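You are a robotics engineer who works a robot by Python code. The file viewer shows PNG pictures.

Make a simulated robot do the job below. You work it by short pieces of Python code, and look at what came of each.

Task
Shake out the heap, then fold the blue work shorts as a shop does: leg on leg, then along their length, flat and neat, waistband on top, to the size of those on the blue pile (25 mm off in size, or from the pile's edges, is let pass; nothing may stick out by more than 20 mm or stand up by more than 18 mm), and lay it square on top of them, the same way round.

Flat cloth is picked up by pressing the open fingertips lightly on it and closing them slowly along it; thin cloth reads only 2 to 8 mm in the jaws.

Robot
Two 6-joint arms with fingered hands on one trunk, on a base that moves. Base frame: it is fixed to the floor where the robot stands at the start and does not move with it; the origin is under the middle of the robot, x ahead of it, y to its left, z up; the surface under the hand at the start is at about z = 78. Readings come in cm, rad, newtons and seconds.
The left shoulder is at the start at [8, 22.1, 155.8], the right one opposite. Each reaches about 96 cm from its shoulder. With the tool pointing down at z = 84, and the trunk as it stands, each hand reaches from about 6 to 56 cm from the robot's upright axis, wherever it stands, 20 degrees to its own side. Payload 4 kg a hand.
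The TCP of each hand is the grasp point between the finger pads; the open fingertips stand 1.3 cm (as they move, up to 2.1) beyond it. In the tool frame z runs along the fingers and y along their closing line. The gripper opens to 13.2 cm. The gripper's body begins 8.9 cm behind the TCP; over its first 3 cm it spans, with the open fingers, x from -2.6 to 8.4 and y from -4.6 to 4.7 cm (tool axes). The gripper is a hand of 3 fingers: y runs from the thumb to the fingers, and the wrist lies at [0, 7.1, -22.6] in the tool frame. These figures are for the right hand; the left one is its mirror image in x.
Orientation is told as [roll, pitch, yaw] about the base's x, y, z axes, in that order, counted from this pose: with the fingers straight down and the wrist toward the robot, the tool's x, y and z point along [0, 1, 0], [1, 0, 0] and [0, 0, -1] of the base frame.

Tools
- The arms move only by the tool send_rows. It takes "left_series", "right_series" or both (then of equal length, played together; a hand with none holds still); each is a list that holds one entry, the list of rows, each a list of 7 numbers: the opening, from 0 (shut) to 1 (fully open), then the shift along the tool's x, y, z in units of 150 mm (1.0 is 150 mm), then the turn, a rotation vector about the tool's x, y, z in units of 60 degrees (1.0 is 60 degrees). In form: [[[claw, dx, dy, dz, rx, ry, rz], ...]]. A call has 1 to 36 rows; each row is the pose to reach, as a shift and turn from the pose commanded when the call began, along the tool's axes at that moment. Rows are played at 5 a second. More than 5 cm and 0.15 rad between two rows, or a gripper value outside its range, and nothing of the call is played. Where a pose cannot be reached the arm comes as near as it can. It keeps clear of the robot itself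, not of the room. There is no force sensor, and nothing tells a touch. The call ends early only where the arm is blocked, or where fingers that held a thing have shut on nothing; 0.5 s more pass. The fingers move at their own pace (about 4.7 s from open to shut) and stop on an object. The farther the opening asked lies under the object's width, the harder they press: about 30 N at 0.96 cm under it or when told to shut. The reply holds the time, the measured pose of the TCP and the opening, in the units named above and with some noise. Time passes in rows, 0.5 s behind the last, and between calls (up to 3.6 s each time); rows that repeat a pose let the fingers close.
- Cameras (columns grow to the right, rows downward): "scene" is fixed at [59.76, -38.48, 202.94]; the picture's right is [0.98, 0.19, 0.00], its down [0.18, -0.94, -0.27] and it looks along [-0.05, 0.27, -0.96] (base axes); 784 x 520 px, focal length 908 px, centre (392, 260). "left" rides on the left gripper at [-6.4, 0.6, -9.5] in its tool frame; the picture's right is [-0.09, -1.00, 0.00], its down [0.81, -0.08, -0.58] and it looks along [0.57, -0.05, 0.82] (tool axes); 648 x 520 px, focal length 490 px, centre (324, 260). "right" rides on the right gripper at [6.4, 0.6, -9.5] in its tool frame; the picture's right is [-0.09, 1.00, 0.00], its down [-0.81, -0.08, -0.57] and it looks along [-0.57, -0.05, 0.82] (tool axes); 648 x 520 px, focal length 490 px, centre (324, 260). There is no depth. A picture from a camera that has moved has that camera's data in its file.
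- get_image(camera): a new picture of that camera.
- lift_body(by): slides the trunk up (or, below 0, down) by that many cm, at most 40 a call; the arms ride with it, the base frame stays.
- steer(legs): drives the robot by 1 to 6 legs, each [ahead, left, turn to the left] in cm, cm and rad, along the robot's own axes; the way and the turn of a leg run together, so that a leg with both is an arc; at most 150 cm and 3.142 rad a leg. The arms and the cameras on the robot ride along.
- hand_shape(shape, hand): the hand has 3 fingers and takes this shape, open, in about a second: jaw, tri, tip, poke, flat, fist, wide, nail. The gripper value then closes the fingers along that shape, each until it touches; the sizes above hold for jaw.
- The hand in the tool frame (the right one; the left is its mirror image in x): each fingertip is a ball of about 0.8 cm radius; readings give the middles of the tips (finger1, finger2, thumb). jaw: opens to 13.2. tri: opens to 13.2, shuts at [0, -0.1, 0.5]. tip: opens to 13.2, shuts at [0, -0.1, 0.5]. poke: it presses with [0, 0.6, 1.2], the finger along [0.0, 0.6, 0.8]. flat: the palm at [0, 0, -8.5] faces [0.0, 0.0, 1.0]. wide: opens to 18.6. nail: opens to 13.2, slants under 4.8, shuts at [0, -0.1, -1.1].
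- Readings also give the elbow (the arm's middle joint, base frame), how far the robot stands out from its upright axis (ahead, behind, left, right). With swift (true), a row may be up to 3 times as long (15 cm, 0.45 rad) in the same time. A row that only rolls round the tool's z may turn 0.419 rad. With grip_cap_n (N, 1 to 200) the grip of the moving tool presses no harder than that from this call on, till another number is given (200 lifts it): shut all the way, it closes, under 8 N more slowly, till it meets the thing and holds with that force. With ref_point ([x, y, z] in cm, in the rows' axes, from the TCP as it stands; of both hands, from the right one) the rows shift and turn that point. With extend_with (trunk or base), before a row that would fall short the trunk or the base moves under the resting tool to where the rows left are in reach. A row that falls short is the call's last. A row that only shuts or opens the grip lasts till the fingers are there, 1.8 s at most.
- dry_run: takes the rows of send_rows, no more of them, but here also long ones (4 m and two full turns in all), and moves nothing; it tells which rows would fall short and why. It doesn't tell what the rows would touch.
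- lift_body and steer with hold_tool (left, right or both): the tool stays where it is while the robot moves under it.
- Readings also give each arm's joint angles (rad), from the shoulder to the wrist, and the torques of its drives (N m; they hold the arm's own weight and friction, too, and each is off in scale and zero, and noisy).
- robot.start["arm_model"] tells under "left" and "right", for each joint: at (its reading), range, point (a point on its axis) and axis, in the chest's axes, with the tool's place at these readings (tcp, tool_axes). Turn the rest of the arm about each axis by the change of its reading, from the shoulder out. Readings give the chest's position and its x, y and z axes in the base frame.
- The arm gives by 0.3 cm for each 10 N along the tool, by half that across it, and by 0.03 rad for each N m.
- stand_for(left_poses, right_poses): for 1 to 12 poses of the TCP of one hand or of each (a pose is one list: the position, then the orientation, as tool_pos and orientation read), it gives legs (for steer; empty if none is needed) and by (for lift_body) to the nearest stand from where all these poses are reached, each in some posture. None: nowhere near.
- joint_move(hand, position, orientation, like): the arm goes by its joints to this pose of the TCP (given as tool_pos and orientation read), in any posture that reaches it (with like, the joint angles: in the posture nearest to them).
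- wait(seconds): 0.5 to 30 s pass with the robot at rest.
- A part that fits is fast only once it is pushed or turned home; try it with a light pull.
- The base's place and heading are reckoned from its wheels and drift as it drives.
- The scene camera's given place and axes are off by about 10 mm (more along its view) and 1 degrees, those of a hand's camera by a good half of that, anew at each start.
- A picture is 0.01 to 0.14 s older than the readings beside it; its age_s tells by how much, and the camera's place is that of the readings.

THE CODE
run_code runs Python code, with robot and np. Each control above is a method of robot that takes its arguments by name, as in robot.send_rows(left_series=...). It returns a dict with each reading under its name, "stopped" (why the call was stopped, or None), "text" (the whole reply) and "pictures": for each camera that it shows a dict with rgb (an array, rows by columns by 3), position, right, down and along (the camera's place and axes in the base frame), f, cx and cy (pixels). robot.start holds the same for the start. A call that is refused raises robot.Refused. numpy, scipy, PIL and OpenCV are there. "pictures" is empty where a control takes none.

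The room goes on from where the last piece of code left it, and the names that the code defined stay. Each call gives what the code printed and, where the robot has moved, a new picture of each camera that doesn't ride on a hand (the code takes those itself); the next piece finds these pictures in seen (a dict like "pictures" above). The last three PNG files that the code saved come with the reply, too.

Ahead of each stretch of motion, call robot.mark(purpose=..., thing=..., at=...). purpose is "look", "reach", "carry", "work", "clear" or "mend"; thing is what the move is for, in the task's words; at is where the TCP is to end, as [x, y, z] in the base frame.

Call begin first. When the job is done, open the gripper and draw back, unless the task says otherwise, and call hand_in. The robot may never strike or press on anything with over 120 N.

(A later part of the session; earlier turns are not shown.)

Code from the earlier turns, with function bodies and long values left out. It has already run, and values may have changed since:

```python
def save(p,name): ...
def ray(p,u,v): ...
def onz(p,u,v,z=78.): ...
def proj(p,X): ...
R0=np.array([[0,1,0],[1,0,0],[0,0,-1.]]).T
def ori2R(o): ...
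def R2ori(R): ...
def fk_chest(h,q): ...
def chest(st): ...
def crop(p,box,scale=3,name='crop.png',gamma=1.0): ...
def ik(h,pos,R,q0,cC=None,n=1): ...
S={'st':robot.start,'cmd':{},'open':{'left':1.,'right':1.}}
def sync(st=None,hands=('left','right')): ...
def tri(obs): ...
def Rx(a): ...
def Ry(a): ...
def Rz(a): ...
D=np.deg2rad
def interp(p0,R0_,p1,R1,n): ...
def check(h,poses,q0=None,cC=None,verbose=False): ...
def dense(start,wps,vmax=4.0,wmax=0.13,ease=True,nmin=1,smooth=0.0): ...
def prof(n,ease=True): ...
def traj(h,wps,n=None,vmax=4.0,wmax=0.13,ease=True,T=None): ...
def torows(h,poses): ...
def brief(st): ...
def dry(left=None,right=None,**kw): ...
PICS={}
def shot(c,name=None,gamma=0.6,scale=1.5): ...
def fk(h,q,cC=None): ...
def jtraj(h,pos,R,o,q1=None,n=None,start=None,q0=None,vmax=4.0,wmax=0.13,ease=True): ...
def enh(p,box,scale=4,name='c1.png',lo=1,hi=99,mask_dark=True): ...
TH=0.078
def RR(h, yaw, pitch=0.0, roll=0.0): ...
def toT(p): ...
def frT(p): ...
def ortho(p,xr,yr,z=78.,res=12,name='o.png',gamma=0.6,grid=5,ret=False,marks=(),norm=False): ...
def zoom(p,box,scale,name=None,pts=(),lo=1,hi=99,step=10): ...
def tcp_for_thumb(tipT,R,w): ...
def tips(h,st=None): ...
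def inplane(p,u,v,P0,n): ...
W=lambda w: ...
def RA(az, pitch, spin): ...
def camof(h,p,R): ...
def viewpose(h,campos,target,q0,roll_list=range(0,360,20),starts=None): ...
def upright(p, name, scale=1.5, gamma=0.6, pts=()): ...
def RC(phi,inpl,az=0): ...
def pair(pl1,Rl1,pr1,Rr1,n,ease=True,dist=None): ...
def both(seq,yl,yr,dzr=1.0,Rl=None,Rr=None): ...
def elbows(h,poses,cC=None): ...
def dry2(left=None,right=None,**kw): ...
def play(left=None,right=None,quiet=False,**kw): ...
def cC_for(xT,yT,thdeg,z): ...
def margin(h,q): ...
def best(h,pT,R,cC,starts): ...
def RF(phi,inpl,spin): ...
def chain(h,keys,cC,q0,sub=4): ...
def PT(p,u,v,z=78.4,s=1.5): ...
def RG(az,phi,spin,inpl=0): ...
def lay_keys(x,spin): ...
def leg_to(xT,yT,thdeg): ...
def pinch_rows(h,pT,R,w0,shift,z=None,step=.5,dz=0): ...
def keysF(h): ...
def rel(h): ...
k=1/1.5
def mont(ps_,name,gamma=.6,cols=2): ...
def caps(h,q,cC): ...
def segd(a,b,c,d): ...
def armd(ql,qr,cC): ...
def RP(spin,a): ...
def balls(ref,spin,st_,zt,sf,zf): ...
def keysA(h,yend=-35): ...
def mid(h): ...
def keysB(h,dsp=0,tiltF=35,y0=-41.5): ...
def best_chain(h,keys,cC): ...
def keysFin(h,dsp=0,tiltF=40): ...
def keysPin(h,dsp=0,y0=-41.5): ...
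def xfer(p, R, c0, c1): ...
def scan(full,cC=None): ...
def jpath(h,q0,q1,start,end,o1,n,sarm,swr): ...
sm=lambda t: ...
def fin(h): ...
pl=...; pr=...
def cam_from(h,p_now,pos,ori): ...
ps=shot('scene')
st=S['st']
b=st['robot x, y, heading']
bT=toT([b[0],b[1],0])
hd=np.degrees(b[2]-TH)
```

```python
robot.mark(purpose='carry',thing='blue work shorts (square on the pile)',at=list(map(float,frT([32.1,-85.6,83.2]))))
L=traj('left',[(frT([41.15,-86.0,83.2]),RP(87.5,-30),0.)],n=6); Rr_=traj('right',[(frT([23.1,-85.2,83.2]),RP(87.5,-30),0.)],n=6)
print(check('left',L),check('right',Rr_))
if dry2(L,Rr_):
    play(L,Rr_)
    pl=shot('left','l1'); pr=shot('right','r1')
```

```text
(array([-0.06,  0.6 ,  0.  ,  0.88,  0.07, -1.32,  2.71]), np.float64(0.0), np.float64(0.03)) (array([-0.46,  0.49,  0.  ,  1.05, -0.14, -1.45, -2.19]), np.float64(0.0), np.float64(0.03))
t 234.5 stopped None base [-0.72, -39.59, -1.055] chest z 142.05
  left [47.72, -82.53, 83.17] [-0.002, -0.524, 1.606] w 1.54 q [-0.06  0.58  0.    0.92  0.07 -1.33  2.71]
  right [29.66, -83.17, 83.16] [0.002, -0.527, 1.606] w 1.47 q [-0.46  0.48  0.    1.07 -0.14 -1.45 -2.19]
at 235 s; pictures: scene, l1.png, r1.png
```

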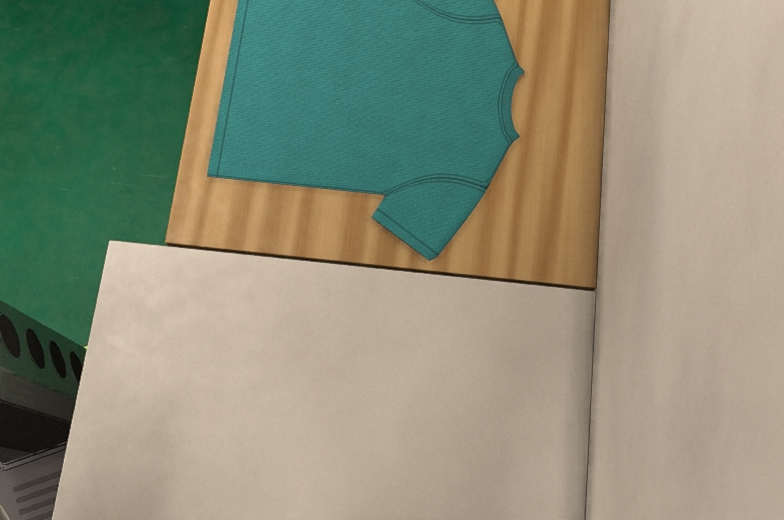

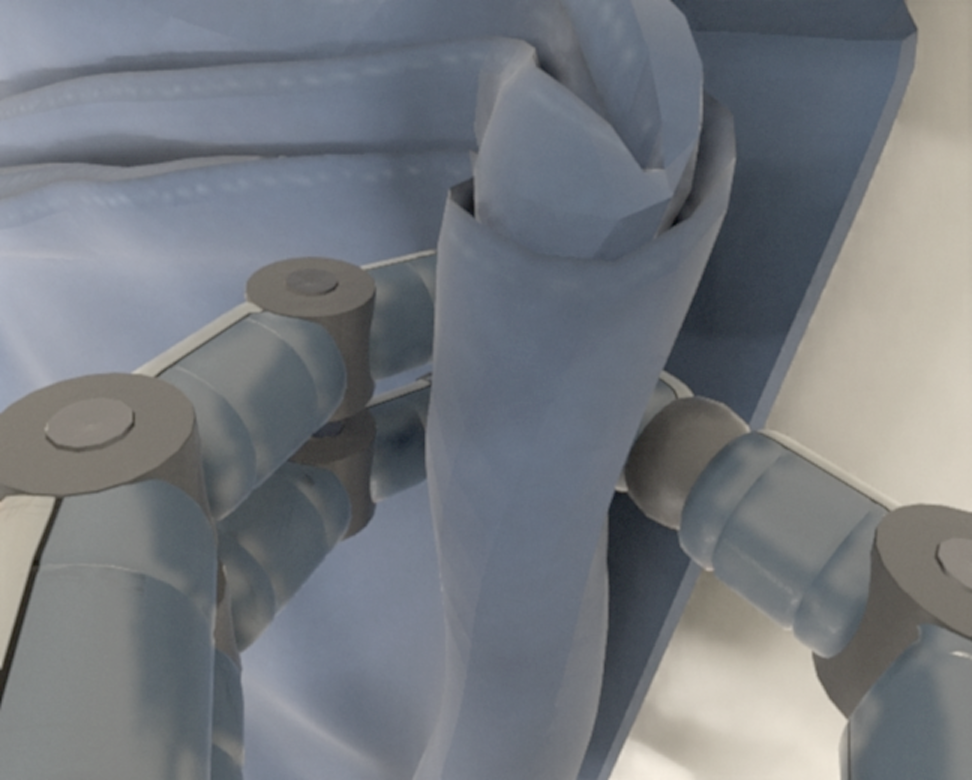

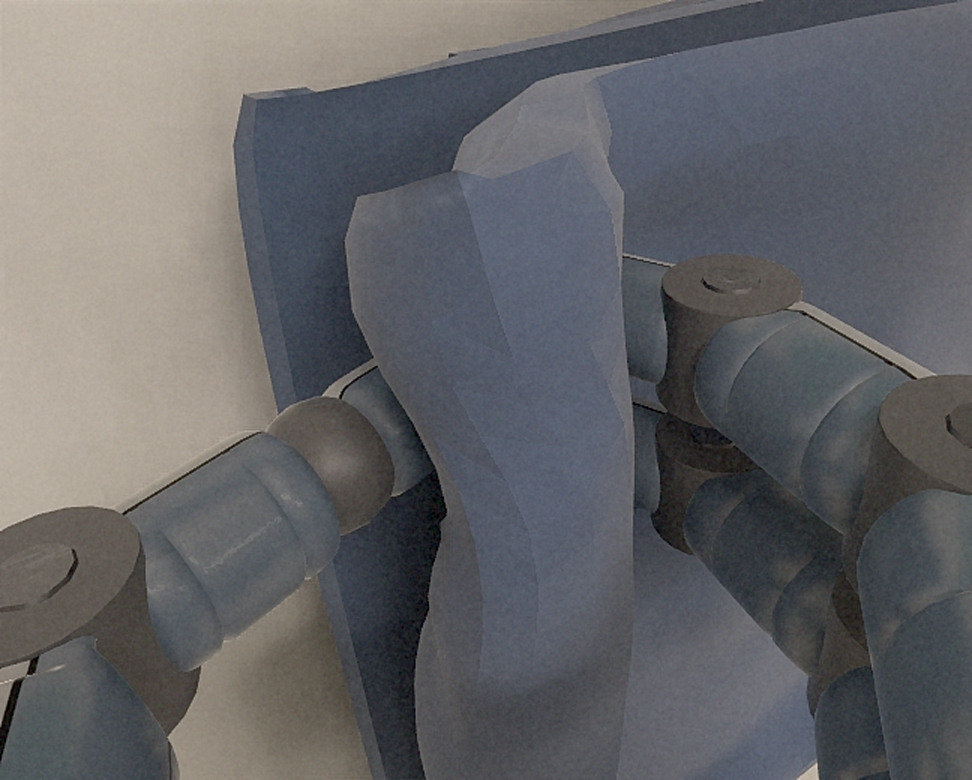

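```python
for z in (80.2,80.7):
    print(z,'R corner',PT(pr,244,95,z),PT(pr,234,150,z),PT(pr,277,410,z),PT(pr,322,590,z),PT(pr,367,775,z))
    print('   near edge',PT(pr,390,78,z),PT(pr,600,25,z),PT(pr,690,2,z),'lower corner',PT(pr,450,54,79))
    print('   L corner',PT(pl,917,35,z),PT(pl,900,110,z),PT(pl,765,425,z),PT(pl,695,580,z),PT(pl,615,770,z))
print('piece near edge',PT(pr,620,66,83),PT(pr,780,30,82.5),PT(pr,940,4,82.5))
```

```text
80.2 R corner [ 18.95 -87.03  80.2 ] [ 19.65 -87.41  80.2 ] [ 24.2  -88.16  80.2 ] [ 28.96 -88.61  80.2 ] [ 36.28 -89.34  80.2 ]
   near edge [ 19.25 -84.74  80.2 ] [ 19.31 -80.62  80.2 ] [ 19.34 -78.52  80.2 ] lower corner [ 19.4  -83.05  79.  ]
   L corner [ 46.26 -90.17  80.2 ] [ 45.38 -90.27  80.2 ] [ 40.08 -89.91  80.2 ] [ 35.96 -89.56  80.2 ] [ 28.27 -89.04  80.2 ]
80.7 R corner [ 18.85 -87.12  80.7 ] [ 19.52 -87.49  80.7 ] [ 23.87 -88.21  80.7 ] [ 28.43 -88.64  80.7 ] [ 35.43 -89.34  80.7 ]
   near edge [ 19.13 -84.94  80.7 ] [ 19.19 -81.    80.7 ] [ 19.22 -78.99  80.7 ] lower corner [ 19.4  -83.05  79.  ]
   L corner [ 46.31 -90.18  80.7 ] [ 45.46 -90.28  80.7 ] [ 40.4  -89.93  80.7 ] [ 36.46 -89.6   80.7 ] [ 29.1 -89.1  80.7]
piece near edge [ 19.24 -82.41  83.  ] [ 19.58 -78.68  82.5 ] [ 20.   -74.43  82.5 ]
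at 235 s; pictures: none, as the robot has not moved
```

```python
def thumbpose(tT,spin,a,w):
    R=RP(spin,a); return (frT(tT)-R@np.array([0,-(w/2+.9),.42]),R,W(w))
robot.mark(purpose='clear',thing='blue work shorts',at=list(map(float,frT([32,-87,85]))))
rows={}
for h,x,y0,dy,yb in (('left',41.15,-86.0,-.6,-92.4),('right',23.1,-85.2,0,-90.8)):
    R=RP(87,-30); p=frT([x,y0+dy,83.1]); rr=[(frT([x,y0+dy/2,83.15]),R,0.),(p,R,0.)]
    t0_=toT(p+R@np.array([0,-1.55,.42]))
    n=14
    for i in range(n):
        w=min(2.1+.56*i,9.0); s_=np.clip((i-2)/(n-4),0,1); s_=sm(s_)
        z=t0_[2]+(81.95-t0_[2])*min(1,(i+1)/4)
        rr.append(thumbpose([t0_[0],t0_[1]+(yb-t0_[1])*s_,z],87,-30-2*s_,w))
    rows[h]=rr; print(h,np.round(t0_,1),check(h,rr))
if dry2(rows['left'],rows['right']):
    play(rows['left'],rows['right'])
    print(tips('left')); print(tips('right'))
    pl=shot('left','l1'); pr=shot('right','r1')
```

```text
left [ 41.1 -87.7  82. ] (array([-0.08,  0.71,  0.  ,  0.74,  0.06, -1.32,  2.72]), np.float64(0.0), np.float64(0.06))
right [ 23.  -86.3  82. ] (array([-0.43,  0.54,  0.  ,  1.03, -0.11, -1.49, -2.21]), np.float64(0.0), np.float64(0.02))
t 238.0 stopped None base [-0.72, -39.59, -1.055] chest z 142.05
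  left [48.05, -84.76, 85.08] [0.0, -0.562, 1.595] w 8.99 q [-0.08  0.69  0.    0.78  0.06 -1.34  2.72]
  right [29.93, -84.52, 85.07] [0.002, -0.564, 1.595] w 9.02 q [-0.44  0.52  0.    1.06 -0.11 -1.5  -2.22]
[[ 42.76 -83.6   87.27]
 [ 40.46 -83.51  87.52]
 [ 41.05 -92.51  81.88]]
[[ 22.28 -81.76  87.54]
 [ 24.63 -81.93  87.42]
 [ 23.   -90.9   81.84]]
at 238 s; pictures: scene, l1.png, r1.png
```

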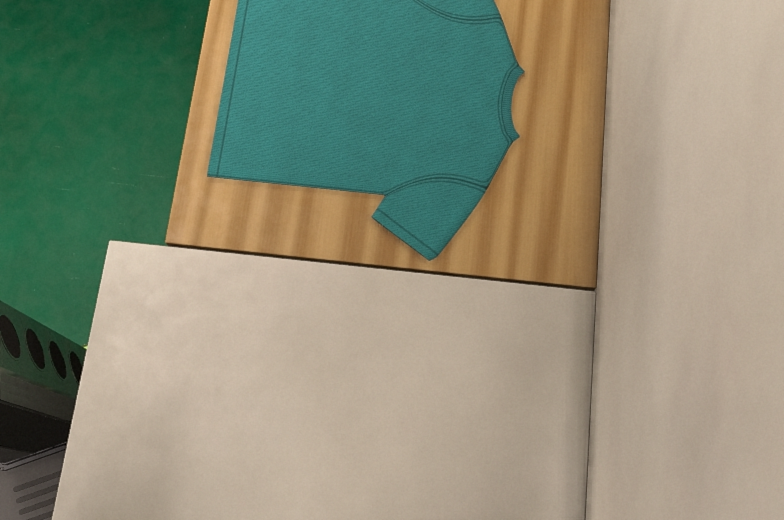

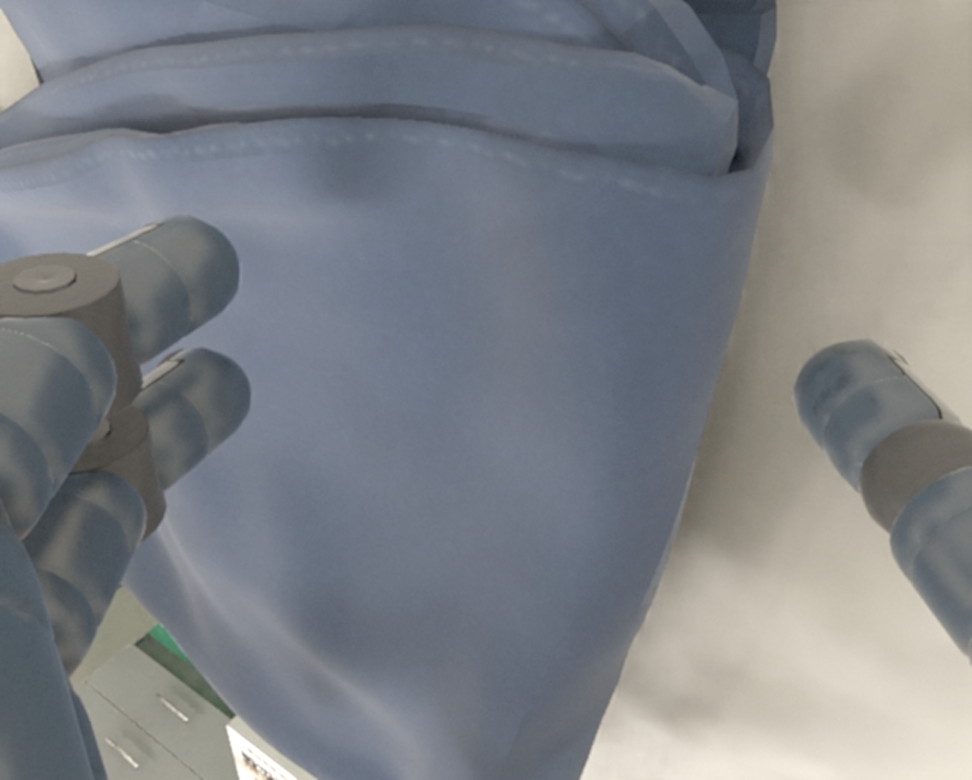

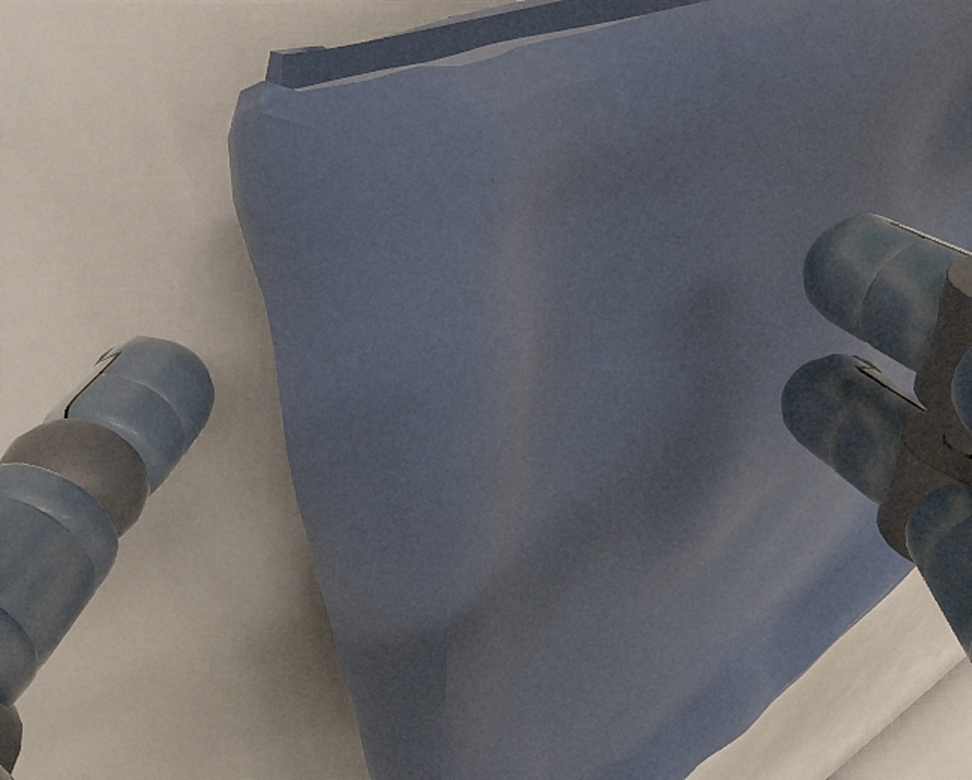

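```python
print('R pile corner',PT(pr,271,52,80.5))
print('R piece nose',PT(pr,240,95,82),PT(pr,229,150,82),PT(pr,268,310,82),PT(pr,300,510,82),PT(pr,335,640,82),PT(pr,367,775,82))
print('L pile corner',PT(pl,776,20,80.5),'piece nose',PT(pl,773,130,82),PT(pl,745,290,82),PT(pl,700,450,82),PT(pl,640,630,82),PT(pl,582,775,82))
```

```text
R pile corner [ 18.93 -87.22  80.5 ]
R piece nose [ 19.11 -88.27  82.  ] [ 19.8  -88.68  82.  ] [ 22.46 -88.95  82.  ] [ 26.77 -89.7   82.  ] [ 30.8  -90.08  82.  ] [ 36.4  -90.72  82.  ]
L pile corner [ 46.22 -90.29  80.5 ] piece nose [ 44.98 -90.94  82.  ] [ 42.52 -91.13  82.  ] [ 39.24 -91.09  82.  ] [ 33.93 -90.82  82.  ] [ 27.31 -90.23  82.  ]
at 238 s; pictures: none, as the robot has not moved
```

```python
robot.mark(purpose='mend',thing='blue pile (top pair back into line)',at=list(map(float,frT([32.8,-82,83.3]))))
rows={}
for h,x,yb,yc,ye in (('left',41.1,-92.4,-90.8,-86.3),('right',23.0,-90.8,-88.9,-85.9)):
    rr=[thumbpose([x,yb,81.2],87,-32,9),thumbpose([x,yb+.3,80.3],87,-32,9),thumbpose([x,yc-.5,80.15],87,-32,9)]
    for s_ in prof(10,True): rr.append(thumbpose([x+.7*s_,yc-.5+(ye-yc+.5)*s_,80.15],87+3*s_,-32,9))
    rows[h]=rr; print(check(h,rr))
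if dry2(rows['left'],rows['right']):
    play(rows['left'],rows['right'])
    print(tips('left')); print(tips('right'))
    pl=shot('left','l1'); pr=shot('right','r1')
```

```text
(array([-0.03,  0.49,  0.  ,  1.05,  0.06, -1.42,  2.73]), np.float64(0.0), np.float64(0.06))
(array([-0.51,  0.46,  0.  ,  1.11, -0.11, -1.49, -2.19]), np.float64(0.0), np.float64(0.04))
t 241.2 stopped None base [-0.72, -39.59, -1.055] chest z 142.05
  left [48.12, -78.62, 83.32] [0.003, -0.555, 1.642] w 9.1 q [-0.03  0.48  0.    1.08  0.06 -1.43  2.72]
  right [30.02, -79.58, 83.31] [0.0, -0.562, 1.646] w 8.99 q [-0.51  0.45  0.    1.13 -0.11 -1.5  -2.18]
[[ 43.09 -77.4   85.48]
 [ 40.79 -77.42  85.73]
 [ 41.8  -86.43  80.15]]
[[ 22.51 -76.89  85.77]
 [ 24.86 -76.94  85.66]
 [ 23.7  -86.    80.09]]
at 241 s; pictures: scene, l1.png, r1.png
```

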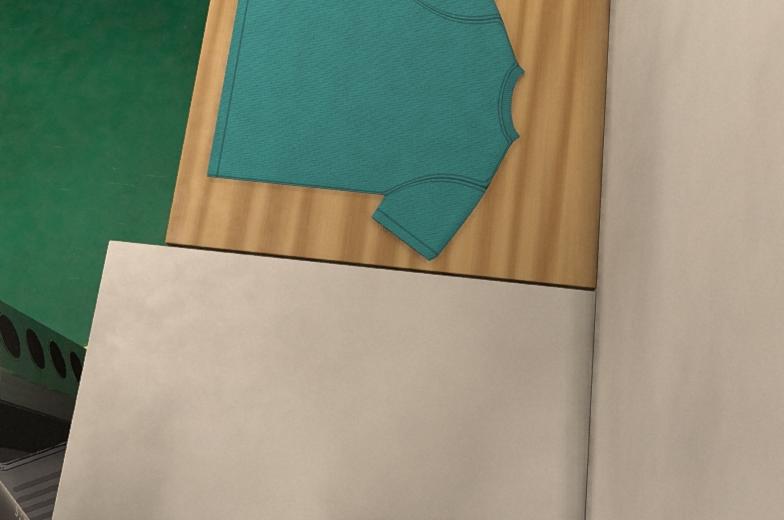

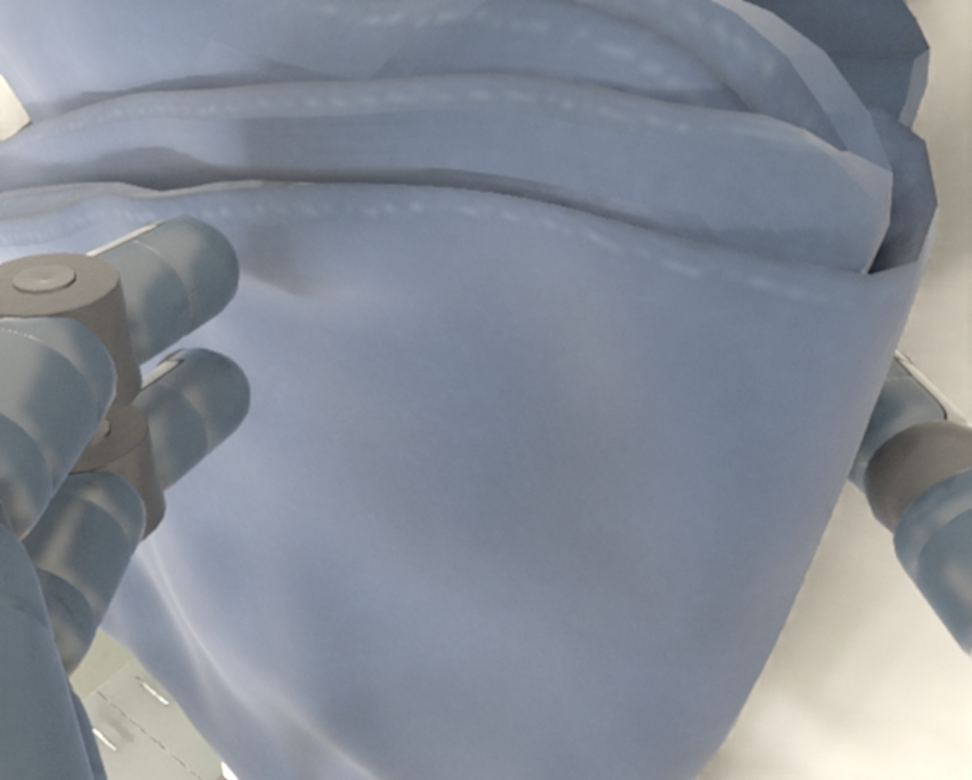

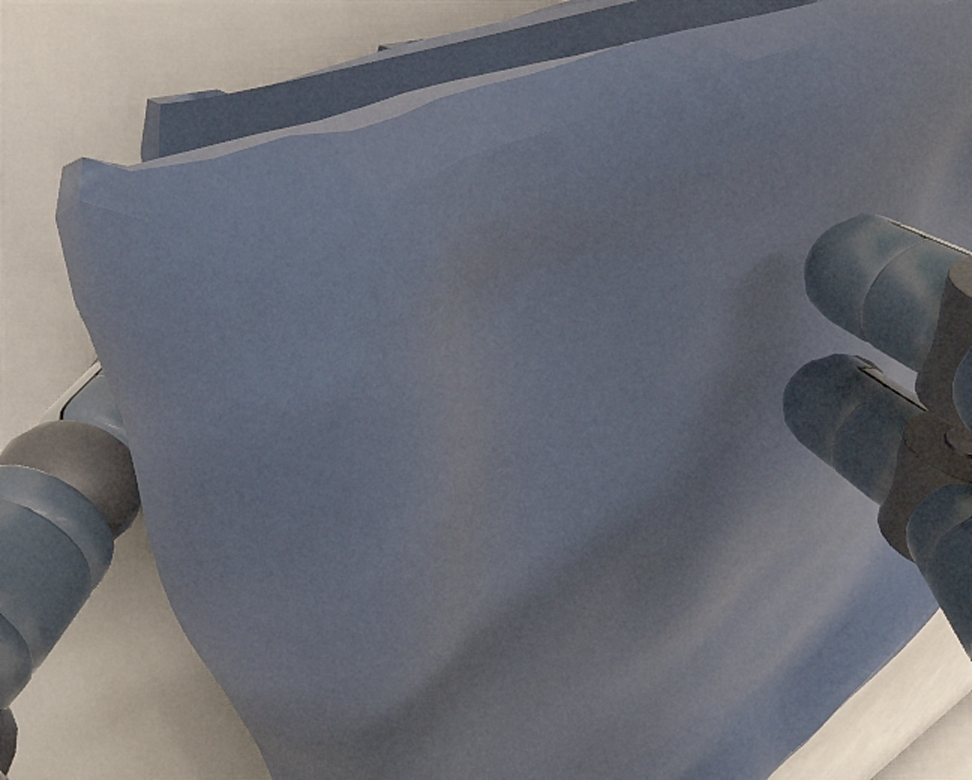

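```python
print('R pile corner',PT(pr,147,98,80.5),'lower corner',PT(pr,379,46,79),'near edge',PT(pr,300,80,80.5),PT(pr,580,3,80.5))
print('R piece nose',PT(pr,66,165,82),PT(pr,56,215,82),PT(pr,100,370,82),PT(pr,150,540,82),PT(pr,260,750,82))
print('L pile corner',PT(pl,929,48,80.5),'piece nose',PT(pl,937,205,82),PT(pl,890,360,82),PT(pl,810,570,82),PT(pl,735,720,82))
```

```text
R pile corner [ 19.38 -84.87  80.5 ] lower corner [ 19.61 -80.76  79.  ] near edge [ 19.57 -82.74  80.5 ] [ 19.35 -77.57  80.5 ]
R piece nose [ 19.61 -86.14  82.  ] [ 20.12 -86.45  82.  ] [ 22.17 -86.74  82.  ] [ 25.11 -87.13  82.  ] [ 31.12 -87.1   82.  ]
L pile corner [ 47.  -86.2  80.5] piece nose [ 45.64 -86.96  82.  ] [ 43.64 -87.21  82.  ] [ 39.83 -87.47  82.  ] [ 35.62 -87.48  82.  ]
at 241 s; pictures: none, as the robot has not moved
```

```python
robot.mark(purpose='clear',thing='blue work shorts (and see the whole pile)',at=list(map(float,frT([34,-73,102]))))
rows={}
for h,x,ye,end in (('left',41.8,-86.3,[48,-73,102]),('right',23.7,-85.9,[20,-73,102])):
    a=thumbpose([x,ye-2.5,80.5],90,-30,9.3); b=thumbpose([x,ye-3.2,84.5],90,-24,10)
    rows[h]=traj(h,[a,b,(frT(end),RP(90,0),1.0)],n=14,T=[2,2,8]); print(check(h,rows[h]))
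o_,q_=scan(rows); print(o_[:,0].min())
if dry2(rows['left'],rows['right']):
    play(rows['left'],rows['right'])
    pl=shot('left','l1'); pr=shot('right','r1')
```

```text
(array([ 0.34,  0.2 ,  0.  ,  2.05,  0.47, -1.7 ,  2.56]), np.float64(0.0), np.float64(0.14))
(array([-0.89,  0.23,  0.  ,  2.01, -0.73, -1.93, -2.19]), np.float64(0.0), np.float64(0.13))
6.502390183101199
t 244.5 stopped None base [-0.72, -39.59, -1.055] chest z 142.05
  left [53.58, -69.13, 101.97] [-0.003, 0.0, 1.646] w 13.2 q [ 0.34  0.2   0.    2.06  0.47 -1.7   2.56]
  right [25.65, -71.34, 101.95] [-0.002, -0.003, 1.648] w 13.14 q [-0.89  0.23  0.    2.01 -0.73 -1.93 -2.19]
at 245 s; pictures: scene, l1.png, r1.png
```

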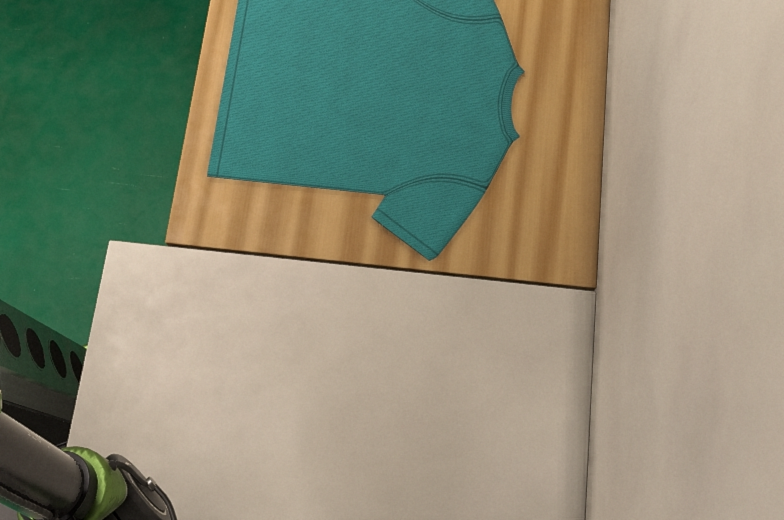

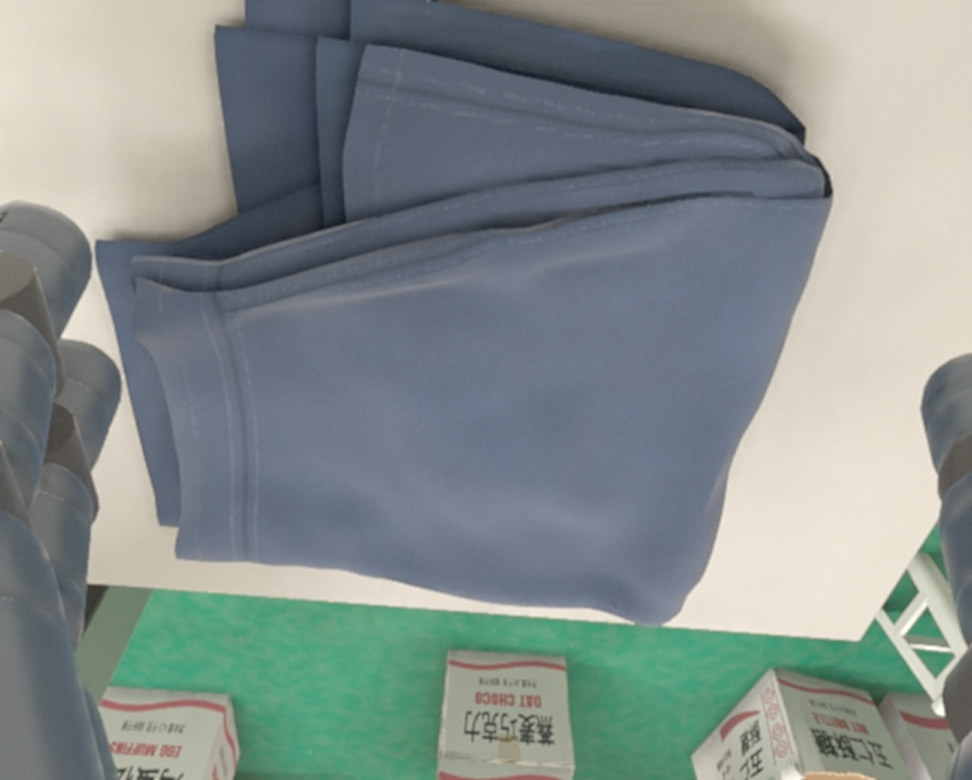

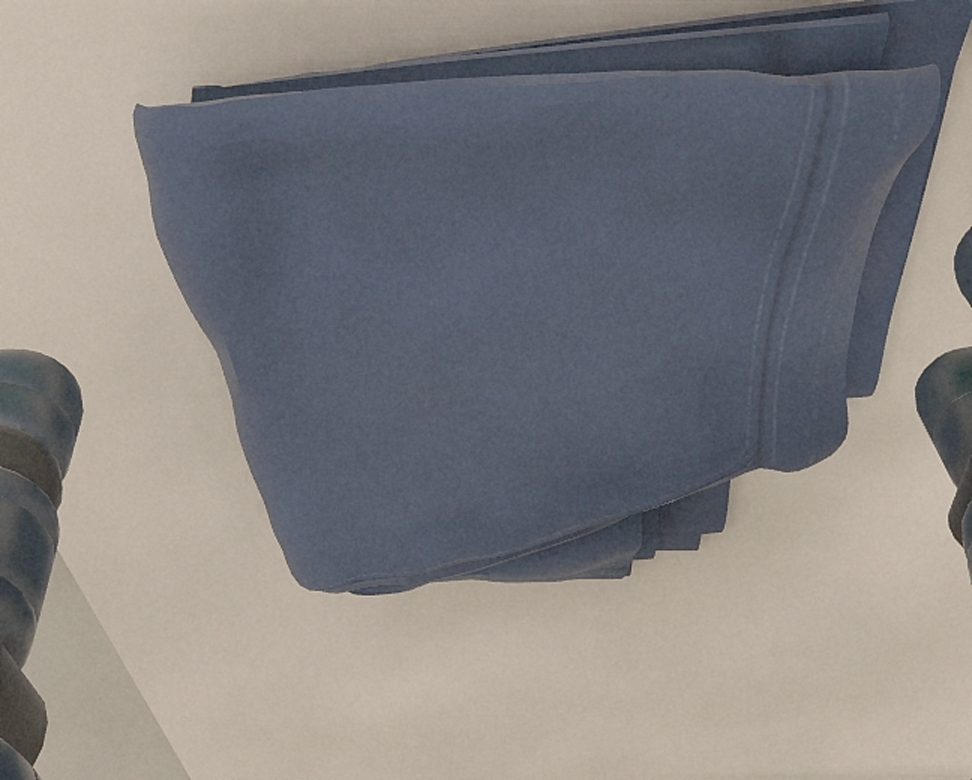

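```python
PL5,PR5=pl,pr
ortho(pr,(14,56),(-92,-48),z=82,res=20,name='o1.png')
ortho(pl,(14,56),(-92,-48),z=82,res=20,name='o2.png')
def T2(a,b,pa=None,pb=None):
    X,e=tri([(pa or pl,a[0]*k,a[1]*k),(pb or pr,b[0]*k,b[1]*k)]); return np.round(toT(X),2),np.round(e,1).tolist()
print('mine leg corner',T2((367,45),(630,575)))
print('top inner leg corner',T2((317,38),(655,557)))
print('lower inner leg corner',T2((216,27),(724,532)))
print('lower waist far',T2((97,241),(872,396)))
print('mine waist near',T2((177,557),(937,65)))
print('mine seam near',T2((245,561),(829,80)))
print('lower: waist far',PT(pl,97,241,79.3),PT(pr,872,396,79.3),'waist near',PT(pl,160,525,79.3),'edge',PT(pr,940,115,79.3),PT(pr,965,20,79.3),'leg',PT(pl,216,27,79),PT(pr,724,532,79),PT(pr,699,549,78.8))
print('top: waist near',PT(pr,888,15,80.7),'nose near',PT(pr,193,87,80.5),'nose far',PT(pl,805,127,80.5),'leg',PT(pl,317,38,80.3),PT(pr,655,557,80.3))
```

```text
mine leg corner (array([ 48.86, -67.87,  81.72]), [[-12.3, -0.3], [-7.6, -0.1]])
top inner leg corner (array([ 48.73, -65.97,  80.55]), [[-8.8, -0.2], [-5.5, -0.3]])
lower inner leg corner (array([ 48.48, -61.55,  79.06]), [[-10.6, 0.0], [-6.8, -0.9]])
lower waist far (array([ 38.57, -54.69,  79.1 ]), [[-11.3, 1.7], [-10.0, -1.6]])
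mine waist near (array([ 20.94, -57.23,  82.66]), [[-6.6, 2.1], [-11.3, 0.2]])
mine seam near (array([ 21.08, -61.1 ,  82.73]), [[-6.6, 1.7], [-10.8, 0.4]])
lower: waist far [ 38.86 -55.63  79.3 ] [ 38.66 -53.96  79.3 ] waist near [ 20.18 -55.52  79.3 ] edge [ 23.89 -54.11  79.3 ] [ 20.23 -54.06  79.3 ] leg [ 48.52 -62.17  79.  ] [ 48.72 -60.88  79.  ] [ 50.34 -62.27  78.8 ]
top: waist near [ 19.49 -57.82  80.7 ] nose near [ 19.53 -84.84  80.5 ] nose far [ 47.18 -86.32  80.5 ] leg [ 48.72 -66.43  80.3 ] [ 49.12 -65.4   80.3 ]
at 245 s; pictures: o1.png, o2.png
```

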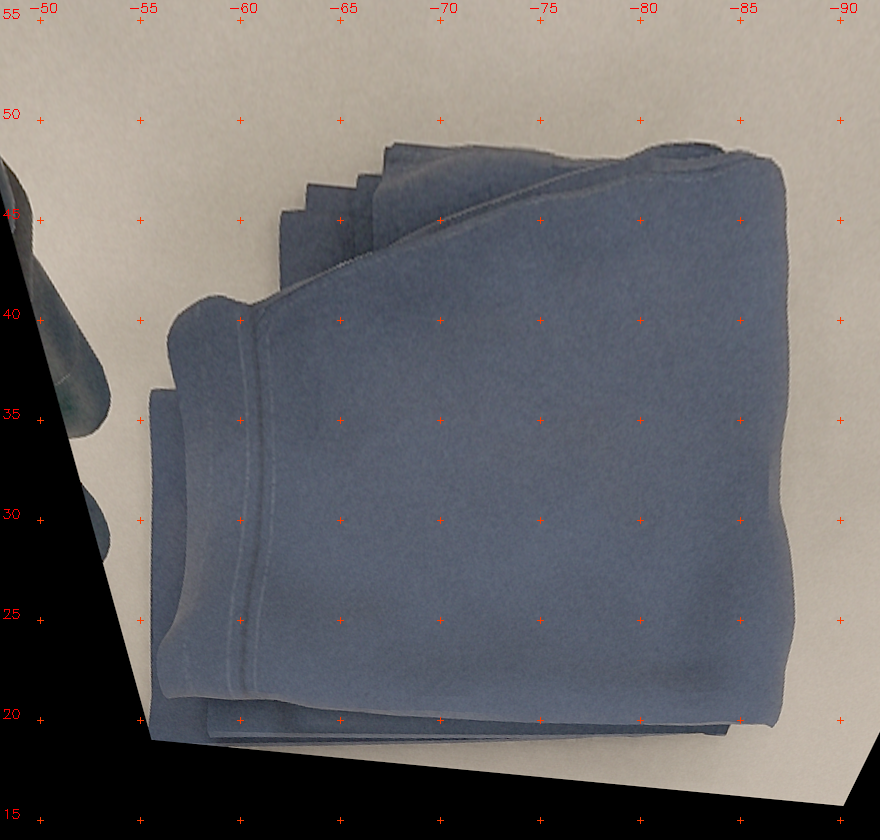

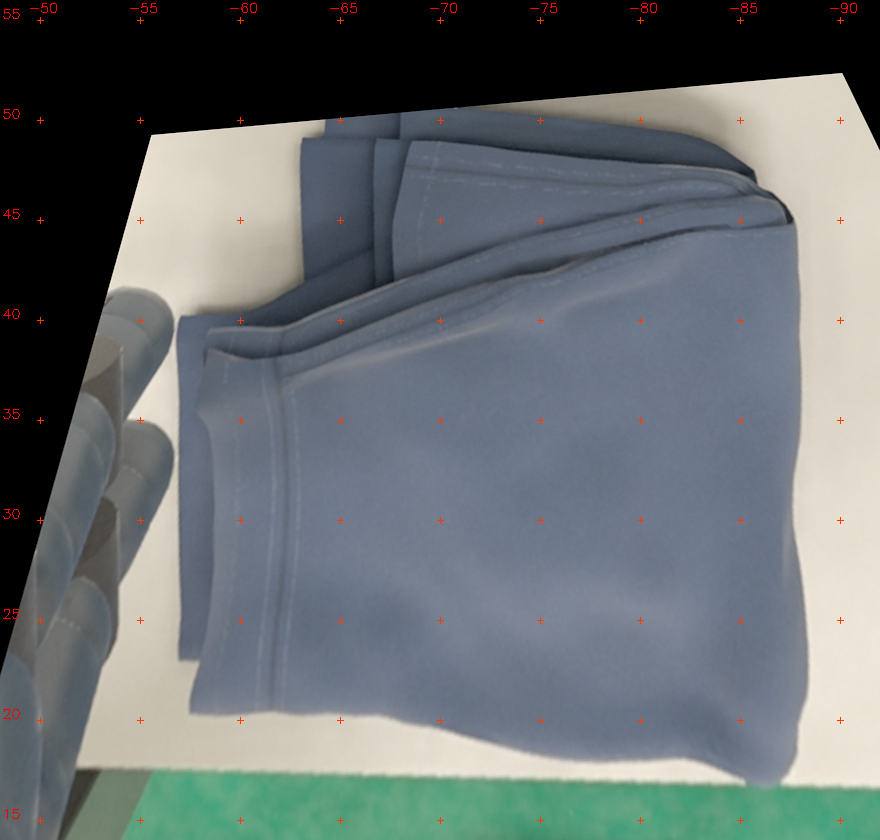

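```python
mont([PICS['s5'],PICS['l7'],PICS['r13'],PICS['s6'],PICS['l9'],PICS['r15']],'m1.png',cols=3)
# height along the near edge and the far seam from both hand cameras
def hts(pa,pb,ptsA,ptsB,name):
    for u,v in ptsA:
        best_=None
        for z in np.arange(79,87,.1):
            A=PT(pa,u,v,z); B=np.array([PT(pb,uu,vv,z) for uu,vv in ptsB]); B[:,1]+=(1.1 if pb is pl else -1.1)
            o=np.argsort(B[:,1]); d=abs(np.interp(A[1],B[o,1],B[o,0])-A[0])
            if best_ is None or d<best_[0]: best_=(d,A)
        print(name,np.round(best_[1],1))
hts(pr,pl,[(150,108),(300,97),(450,80),(600,70),(720,70),(800,76),(900,70)],[(177,557),(245,561),(320,566),(400,581),(480,601),(560,608),(600,610),(640,623),(660,626)],'near edge')
hts(pr,pl,[(330,586),(420,568),(500,551),(600,519),(700,487),(755,467)],[(826,197),(700,198),(620,209),(540,229),(480,236),(400,259),(300,291),(235,311)],'far seam')
```

```text
near edge [ 19.4 -85.2  84. ]
near edge [ 19.7 -79.9  83.4]
near edge [ 19.7 -74.4  83.2]
near edge [ 20.1 -68.9  82.3]
near edge [ 20.5 -64.4  82.1]
near edge [ 21.  -61.5  82.4]
near edge [ 21.1 -57.8  82.5]
far seam [ 45.4 -84.3  84.1]
far seam [ 44.6 -79.2  83.9]
far seam [ 43.4 -74.6  84.2]
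far seam [ 41.6 -69.2  84.1]
far seam [ 39.6 -64.3  84.4]
far seam [ 38.6 -61.7  84.3]
at 245 s; pictures: m1.png
```

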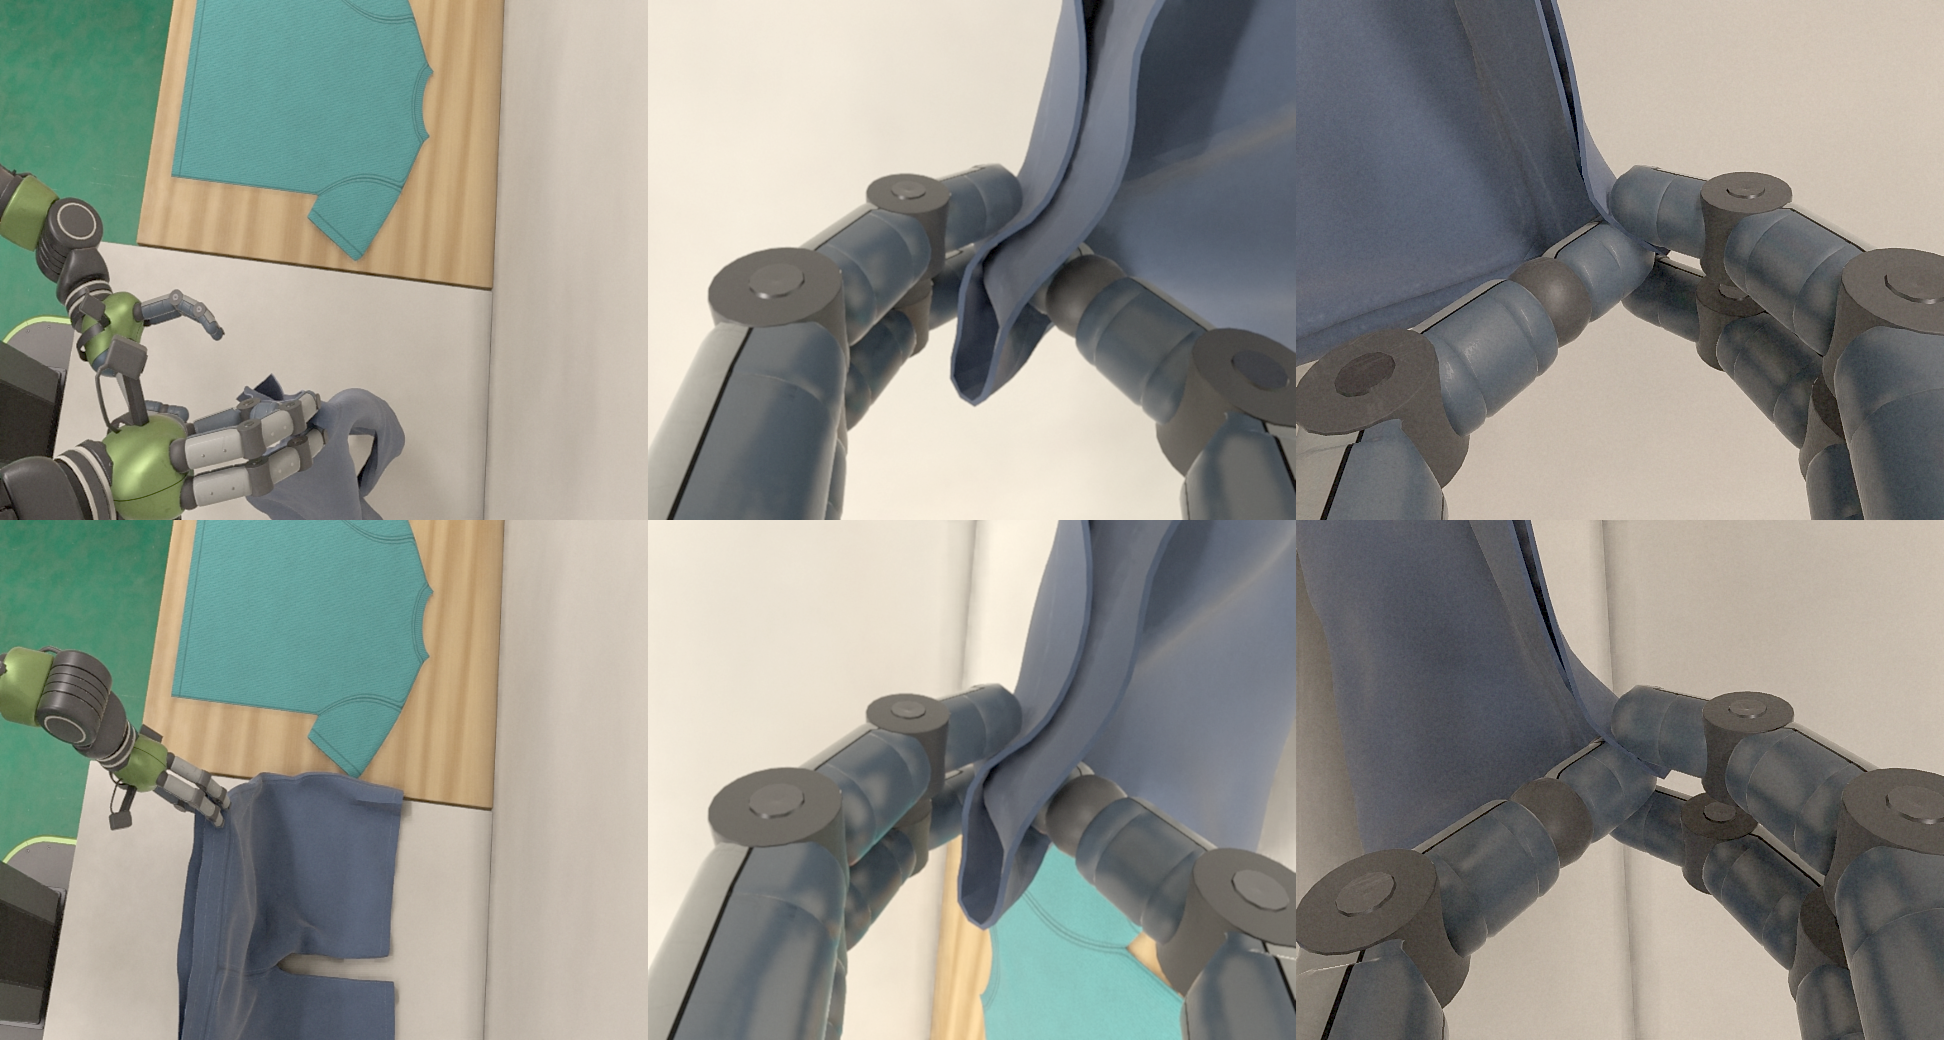

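```python
def fingerpose(fT,spin,a,w):
    R=RP(spin,a); return (frT(fT)-R@np.array([0,w/2+.8,.5]),R,W(w))
for tl in (-15,-22,-28):
    rr=traj('right',[thumbpose([31,-90,88],90,tl,10),thumbpose([33.5,-89.5,80.6],90,tl,9),thumbpose([33.5,-86.3,80.15],90,tl,9)],n=16,T=[6,3,2])
    print(tl,check('right',rr))
ll=traj('left',[fingerpose([36,-52,88],89,30,10),fingerpose([33.6,-51.8,79.6],89,40,9),fingerpose([33.6,-52.6,78.95],89,40,9)],n=16,T=[7,3,1])
print(check('left',ll)); print(elbows('left',ll)[[0,5,10,15]])
rr=traj('right',[thumbpose([31,-90,88],90,-22,10),thumbpose([33.5,-89.5,80.6],90,-22,9),thumbpose([33.5,-86.3,80.15],90,-22,9)],n=16,T=[6,3,2])
o_,q_=scan({'left':ll,'right':rr}); print(np.round(o_.T,2)); print(dry2(ll,rr))
```

```text
-15 (array([-0.71,  0.66,  0.  ,  0.76, -0.42, -1.25, -1.9 ]), np.float64(0.0), np.float64(0.14))
-22 (array([-0.66,  0.72,  0.  ,  0.65, -0.29, -1.24, -1.97]), np.float64(0.0), np.float64(0.16))
-28 (array([-0.62,  1.03,  0.  ,  0.03, -0.22, -0.98, -1.97]), np.float64(0.31), np.float64(0.24))
(array([ 1.19, -0.59,  0.  ,  1.87,  1.38, -1.59,  1.28]), np.float64(0.0), np.float64(0.15))
[[ 16.9   25.51 -36.28   0.35  -1.67   0.  ]
 [  1.33  17.98 -36.92   0.58  -1.39   0.  ]
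 [ -1.31   6.24 -33.02   1.06  -1.51   0.  ]
 [  0.98   5.79 -33.33   1.19  -1.59   0.  ]]
[[ 13.53  13.63  12.32  12.27  13.66  16.26  18.45  20.72  23.    21.31  20.62  20.11  19.47  18.32  18.26  18.25]
 [  0.     0.     0.     0.     0.     0.     0.     0.     0.     0.     0.     0.     0.     0.     0.     0.  ]
 [  0.02   0.05   0.06   0.06   0.06   0.06   0.06   0.06   0.06   0.06   0.04   0.04   0.04   0.04   0.     0.  ]
 [101.42 100.26  98.81  97.36  95.9   94.45  93.    91.55  89.93  88.    86.07  84.14  82.94  82.77  82.63  82.56]]
left hand would fall short: row 8, 9, 10, 11, 12, 13, 14, 15, 16 (row 8: the arm would meet the robot's body; short by 2.0 cm and 0.052 rad; another posture of the arm reaches the last pose; with extend_with the robot looks for a place from which the rows are in reach)
left fingertips at the last pose, as now bent (base frame): [[38.8, -48.3, 77.5], [36.4, -48.4, 77.6], [38.3, -59.7, 87.3]]
right fingertips at the last pose, as now bent (base frame): [[38.0, -71.7, 84.9], [40.4, -71.5, 84.9], [40.3, -85.4, 79.4]]
False
at 245 s; pictures: scene
```

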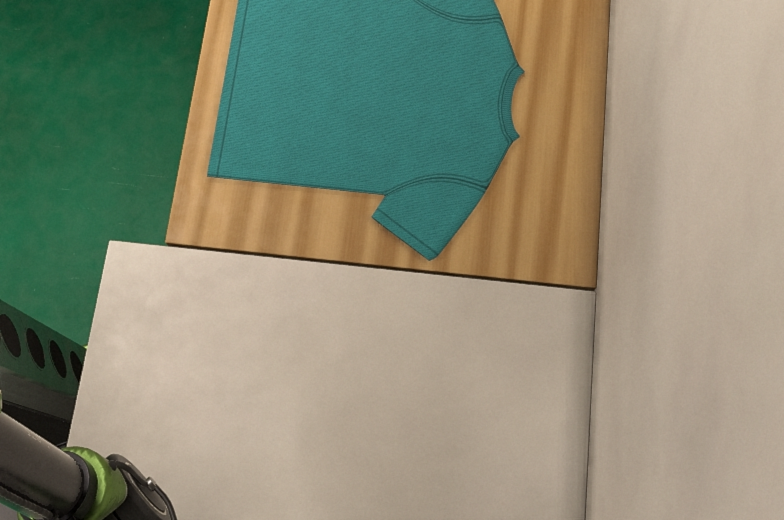

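```python
for pit,w in ((28,12),(22,13)):
    ll=traj('left',[fingerpose([36,-53,88],89,pit-8,13),fingerpose([33.6,-52,79.6],89,pit,w),fingerpose([33.6,-52.6,78.95],89,pit,w)],n=16,T=[7,3,1])
    print(pit,elbows('left',ll)[[15]],dry2(ll,rr))
ll=traj('left',[thumbpose([38,-90,88],90,-25,10),thumbpose([33.5,-89.5,80.6],90,-28,9),thumbpose([33.5,-86.3,80.15],90,-28,9)],n=16,T=[6,3,2])
for pit,w in ((38,9),(30,11)):
    r2_=traj('right',[fingerpose([28,-53,89],89,pit-10,11),fingerpose([33.6,-52,79.6],89,pit,w),fingerpose([33.6,-52.6,78.95],89,pit,w)],n=16,T=[7,3,1])
    o_,q_=scan({'left':ll,'right':r2_}); print(pit,np.round(o_[:,0],1),q_,dry2(ll,r2_))
```

```text
left hand would fall short: row 9, 10, 11, 12, 13, 14, 15, 16 (row 9: the arm would meet the robot's body; short by 2.0 cm and 0.035 rad; the last pose is in reach with the trunk moved by 15.0 cm; with extend_with the robot looks for a place from which the rows are in reach)
left fingertips at the last pose, as now bent (base frame): [[38.9, -49.3, 78.5], [36.5, -49.4, 78.6], [38.4, -62.5, 85.7]]
right fingertips at the last pose, as now bent (base frame): [[38.0, -71.7, 84.9], [40.4, -71.5, 84.9], [40.3, -85.4, 79.4]]
28 [[ -4.69   8.61 -33.     0.83  -1.24   0.  ]] False
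left hand would fall short: row 9, 10, 11, 12, 13, 14, 15, 16 (row 9: the arm would meet the robot's body; short by 1.0 cm and 0.017 rad; the last pose is in reach with the trunk moved by 15.0 cm; with extend_with the robot looks for a place from which the rows are in reach)
left fingertips at the last pose, as now bent (base frame): [[38.9, -49.8, 78.8], [36.5, -49.9, 78.9], [38.5, -63.7, 84.6]]
right fingertips at the last pose, as now bent (base frame): [[38.0, -71.7, 84.9], [40.4, -71.5, 84.9], [40.3, -85.4, 79.4]]
22 [[ -6.29  11.1  -33.29   0.67  -1.11   0.  ]] False
left hand would fall short: row 6 (row 6: the arm would meet the other arm; short by 1.4 cm and 0.035 rad; another posture of the arm reaches the last pose; with extend_with the robot looks for a place from which the rows are in reach)
right hand would fall short: row 5, 6, 14, 15, 16 (row 5: the arm would meet the other arm; short by 0.4 cm and 0.017 rad; no clear posture reaches the last pose from here; it does with the base 0.0 cm ahead and 10.0 to the left; it does with the tool turned by [0.017, -0.419, 0.314] rad about the base axes; with extend_with the robot looks for a place from which the rows are in reach)
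left fingertips at the last pose, as now bent (base frame): [[40.5, -72.1, 86.0], [38.1, -72.3, 86.0], [40.3, -85.5, 79.1]]
right fingertips at the last pose, as now bent (base frame): [[36.3, -48.3, 77.7], [38.7, -48.2, 77.7], [38.2, -59.9, 86.9]]
38 [ 11.7   8.6   4.9   1.1  -3.1  -7.2 -10.6  -9.4  -5.3  -2.4   0.6   3.9   5.7   2.2   1.5   1.2] {'left': array([-0.16,  0.35,  0.  ,  1.27,  0.06, -1.42,  2.86]), 'right': array([-1.47,  0.79,  0.  ,  0.21, -1.2 , -1.71, -0.92])} False
left hand would fall short: row 6, 7 (row 6: the arm would meet the other arm; short by 1.2 cm and 0.035 rad; another posture of the arm reaches the last pose; with extend_with the robot looks for a place from which the rows are in reach)
right hand would fall short: row 6, 7 (row 6: the arm would meet the other arm; short by 1.8 cm and 0.035 rad; no clear posture reaches the last pose from here; it does with the base 7.1 cm ahead and 7.1 to the left; it does with the tool turned by [0.035, -0.454, 0.262] rad about the base axes; with extend_with the robot looks for a place from which the rows are in reach)
left fingertips at the last pose, as now bent (base frame): [[40.5, -72.1, 86.0], [38.1, -72.3, 86.0], [40.3, -85.5, 79.1]]
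right fingertips at the last pose, as now bent (base frame): [[36.4, -49.0, 78.4], [38.8, -48.9, 78.4], [38.4, -61.8, 85.9]]
30 [ 11.8   8.8   5.2   1.8  -1.6  -5.4  -9.  -10.9  -7.5  -4.7  -1.8   1.4   3.9   2.8   1.5   0.9] {'left': array([-0.16,  0.35,  0.  ,  1.27,  0.06, -1.42,  2.86]), 'right': array([-1.41,  0.66,  0.  ,  0.54, -1.13, -1.7 , -1.11])} False
at 245 s; pictures: scene
```

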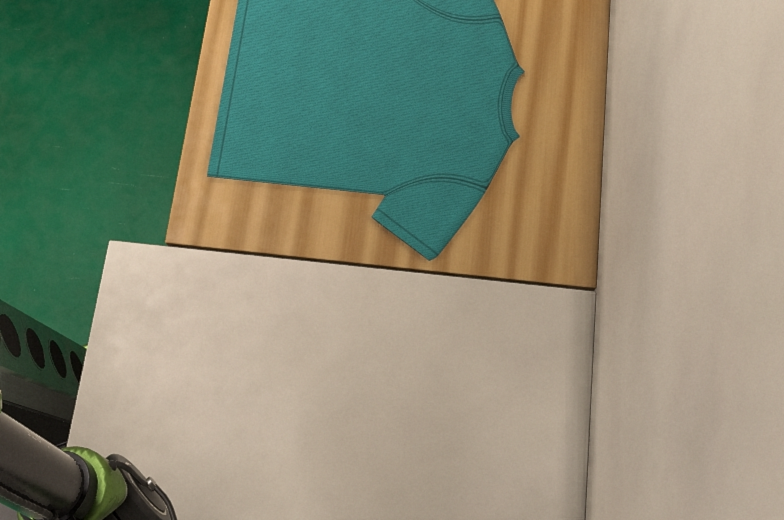

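```python
import io,contextlib
def qdry(L,Rr_,**kw):
    f=io.StringIO()
    with contextlib.redirect_stdout(f): ok=dry2(L,Rr_,**kw)
    return ok,f.getvalue()[:110]
def RQ(spin,a,side=0): return Rz(TH+D(spin))@Ry(D(a))@Rx(D(side))@R0
def fpose(fT,R,w): return (frT(fT)-R@np.array([0,w/2+.8,.5]),R,W(w))
def tpose(tT,R,w): return (frT(tT)-R@np.array([0,-(w/2+.9),.42]),R,W(w))
print('tool z',Rz(-TH)@RQ(89,30,20)[:,2])
for spin,pit,side,w in ((89,30,20,11),(89,30,30,11),(89,25,20,12),(70,30,15,11),(60,32,0,11),(60,30,15,11),(75,25,25,12)):
    R=RQ(spin,pit,side)
    ll=traj('left',[fpose([37,-53,88],RQ(spin,pit-8,side),12),fpose([33.6,-52,80],R,w),fpose([33.6,-52.6,79.3],R,w)],n=16,T=[7,3,1])
    print(spin,pit,side,elbows('left',ll)[[15]],qdry(ll,rr))
```

```text
tool z [-0.35 -0.46 -0.81]
89 30 20 [[  1.17  13.11 -36.02   0.95  -1.64   0.  ]] (True, '')
89 30 30 [[  3.36  16.29 -36.98   0.94  -1.75   0.  ]] (True, '')
89 25 20 [[  0.48  13.85 -36.07   0.86  -1.56   0.  ]] (False, "left hand would fall short: row 14, 15 (row 14: the arm would meet the robot's body; short by 0.8 cm and 0.017")
70 30 15 [[  1.62  15.03 -36.52   0.87  -1.81   0.  ]] (True, '')
60 32 0 [[ -0.04  11.96 -35.49   0.93  -1.83   0.  ]] (False, "left hand would fall short: row 11, 12, 13, 14, 15, 16 (row 11: the arm would meet the robot's body; short by ")
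60 30 15 [[  2.49  16.67 -36.93   0.82  -1.93   0.  ]] (True, '')
75 25 25 [[  3.02  17.48 -37.1    0.79  -1.79   0.  ]] (True, '')
at 245 s; pictures: scene
```

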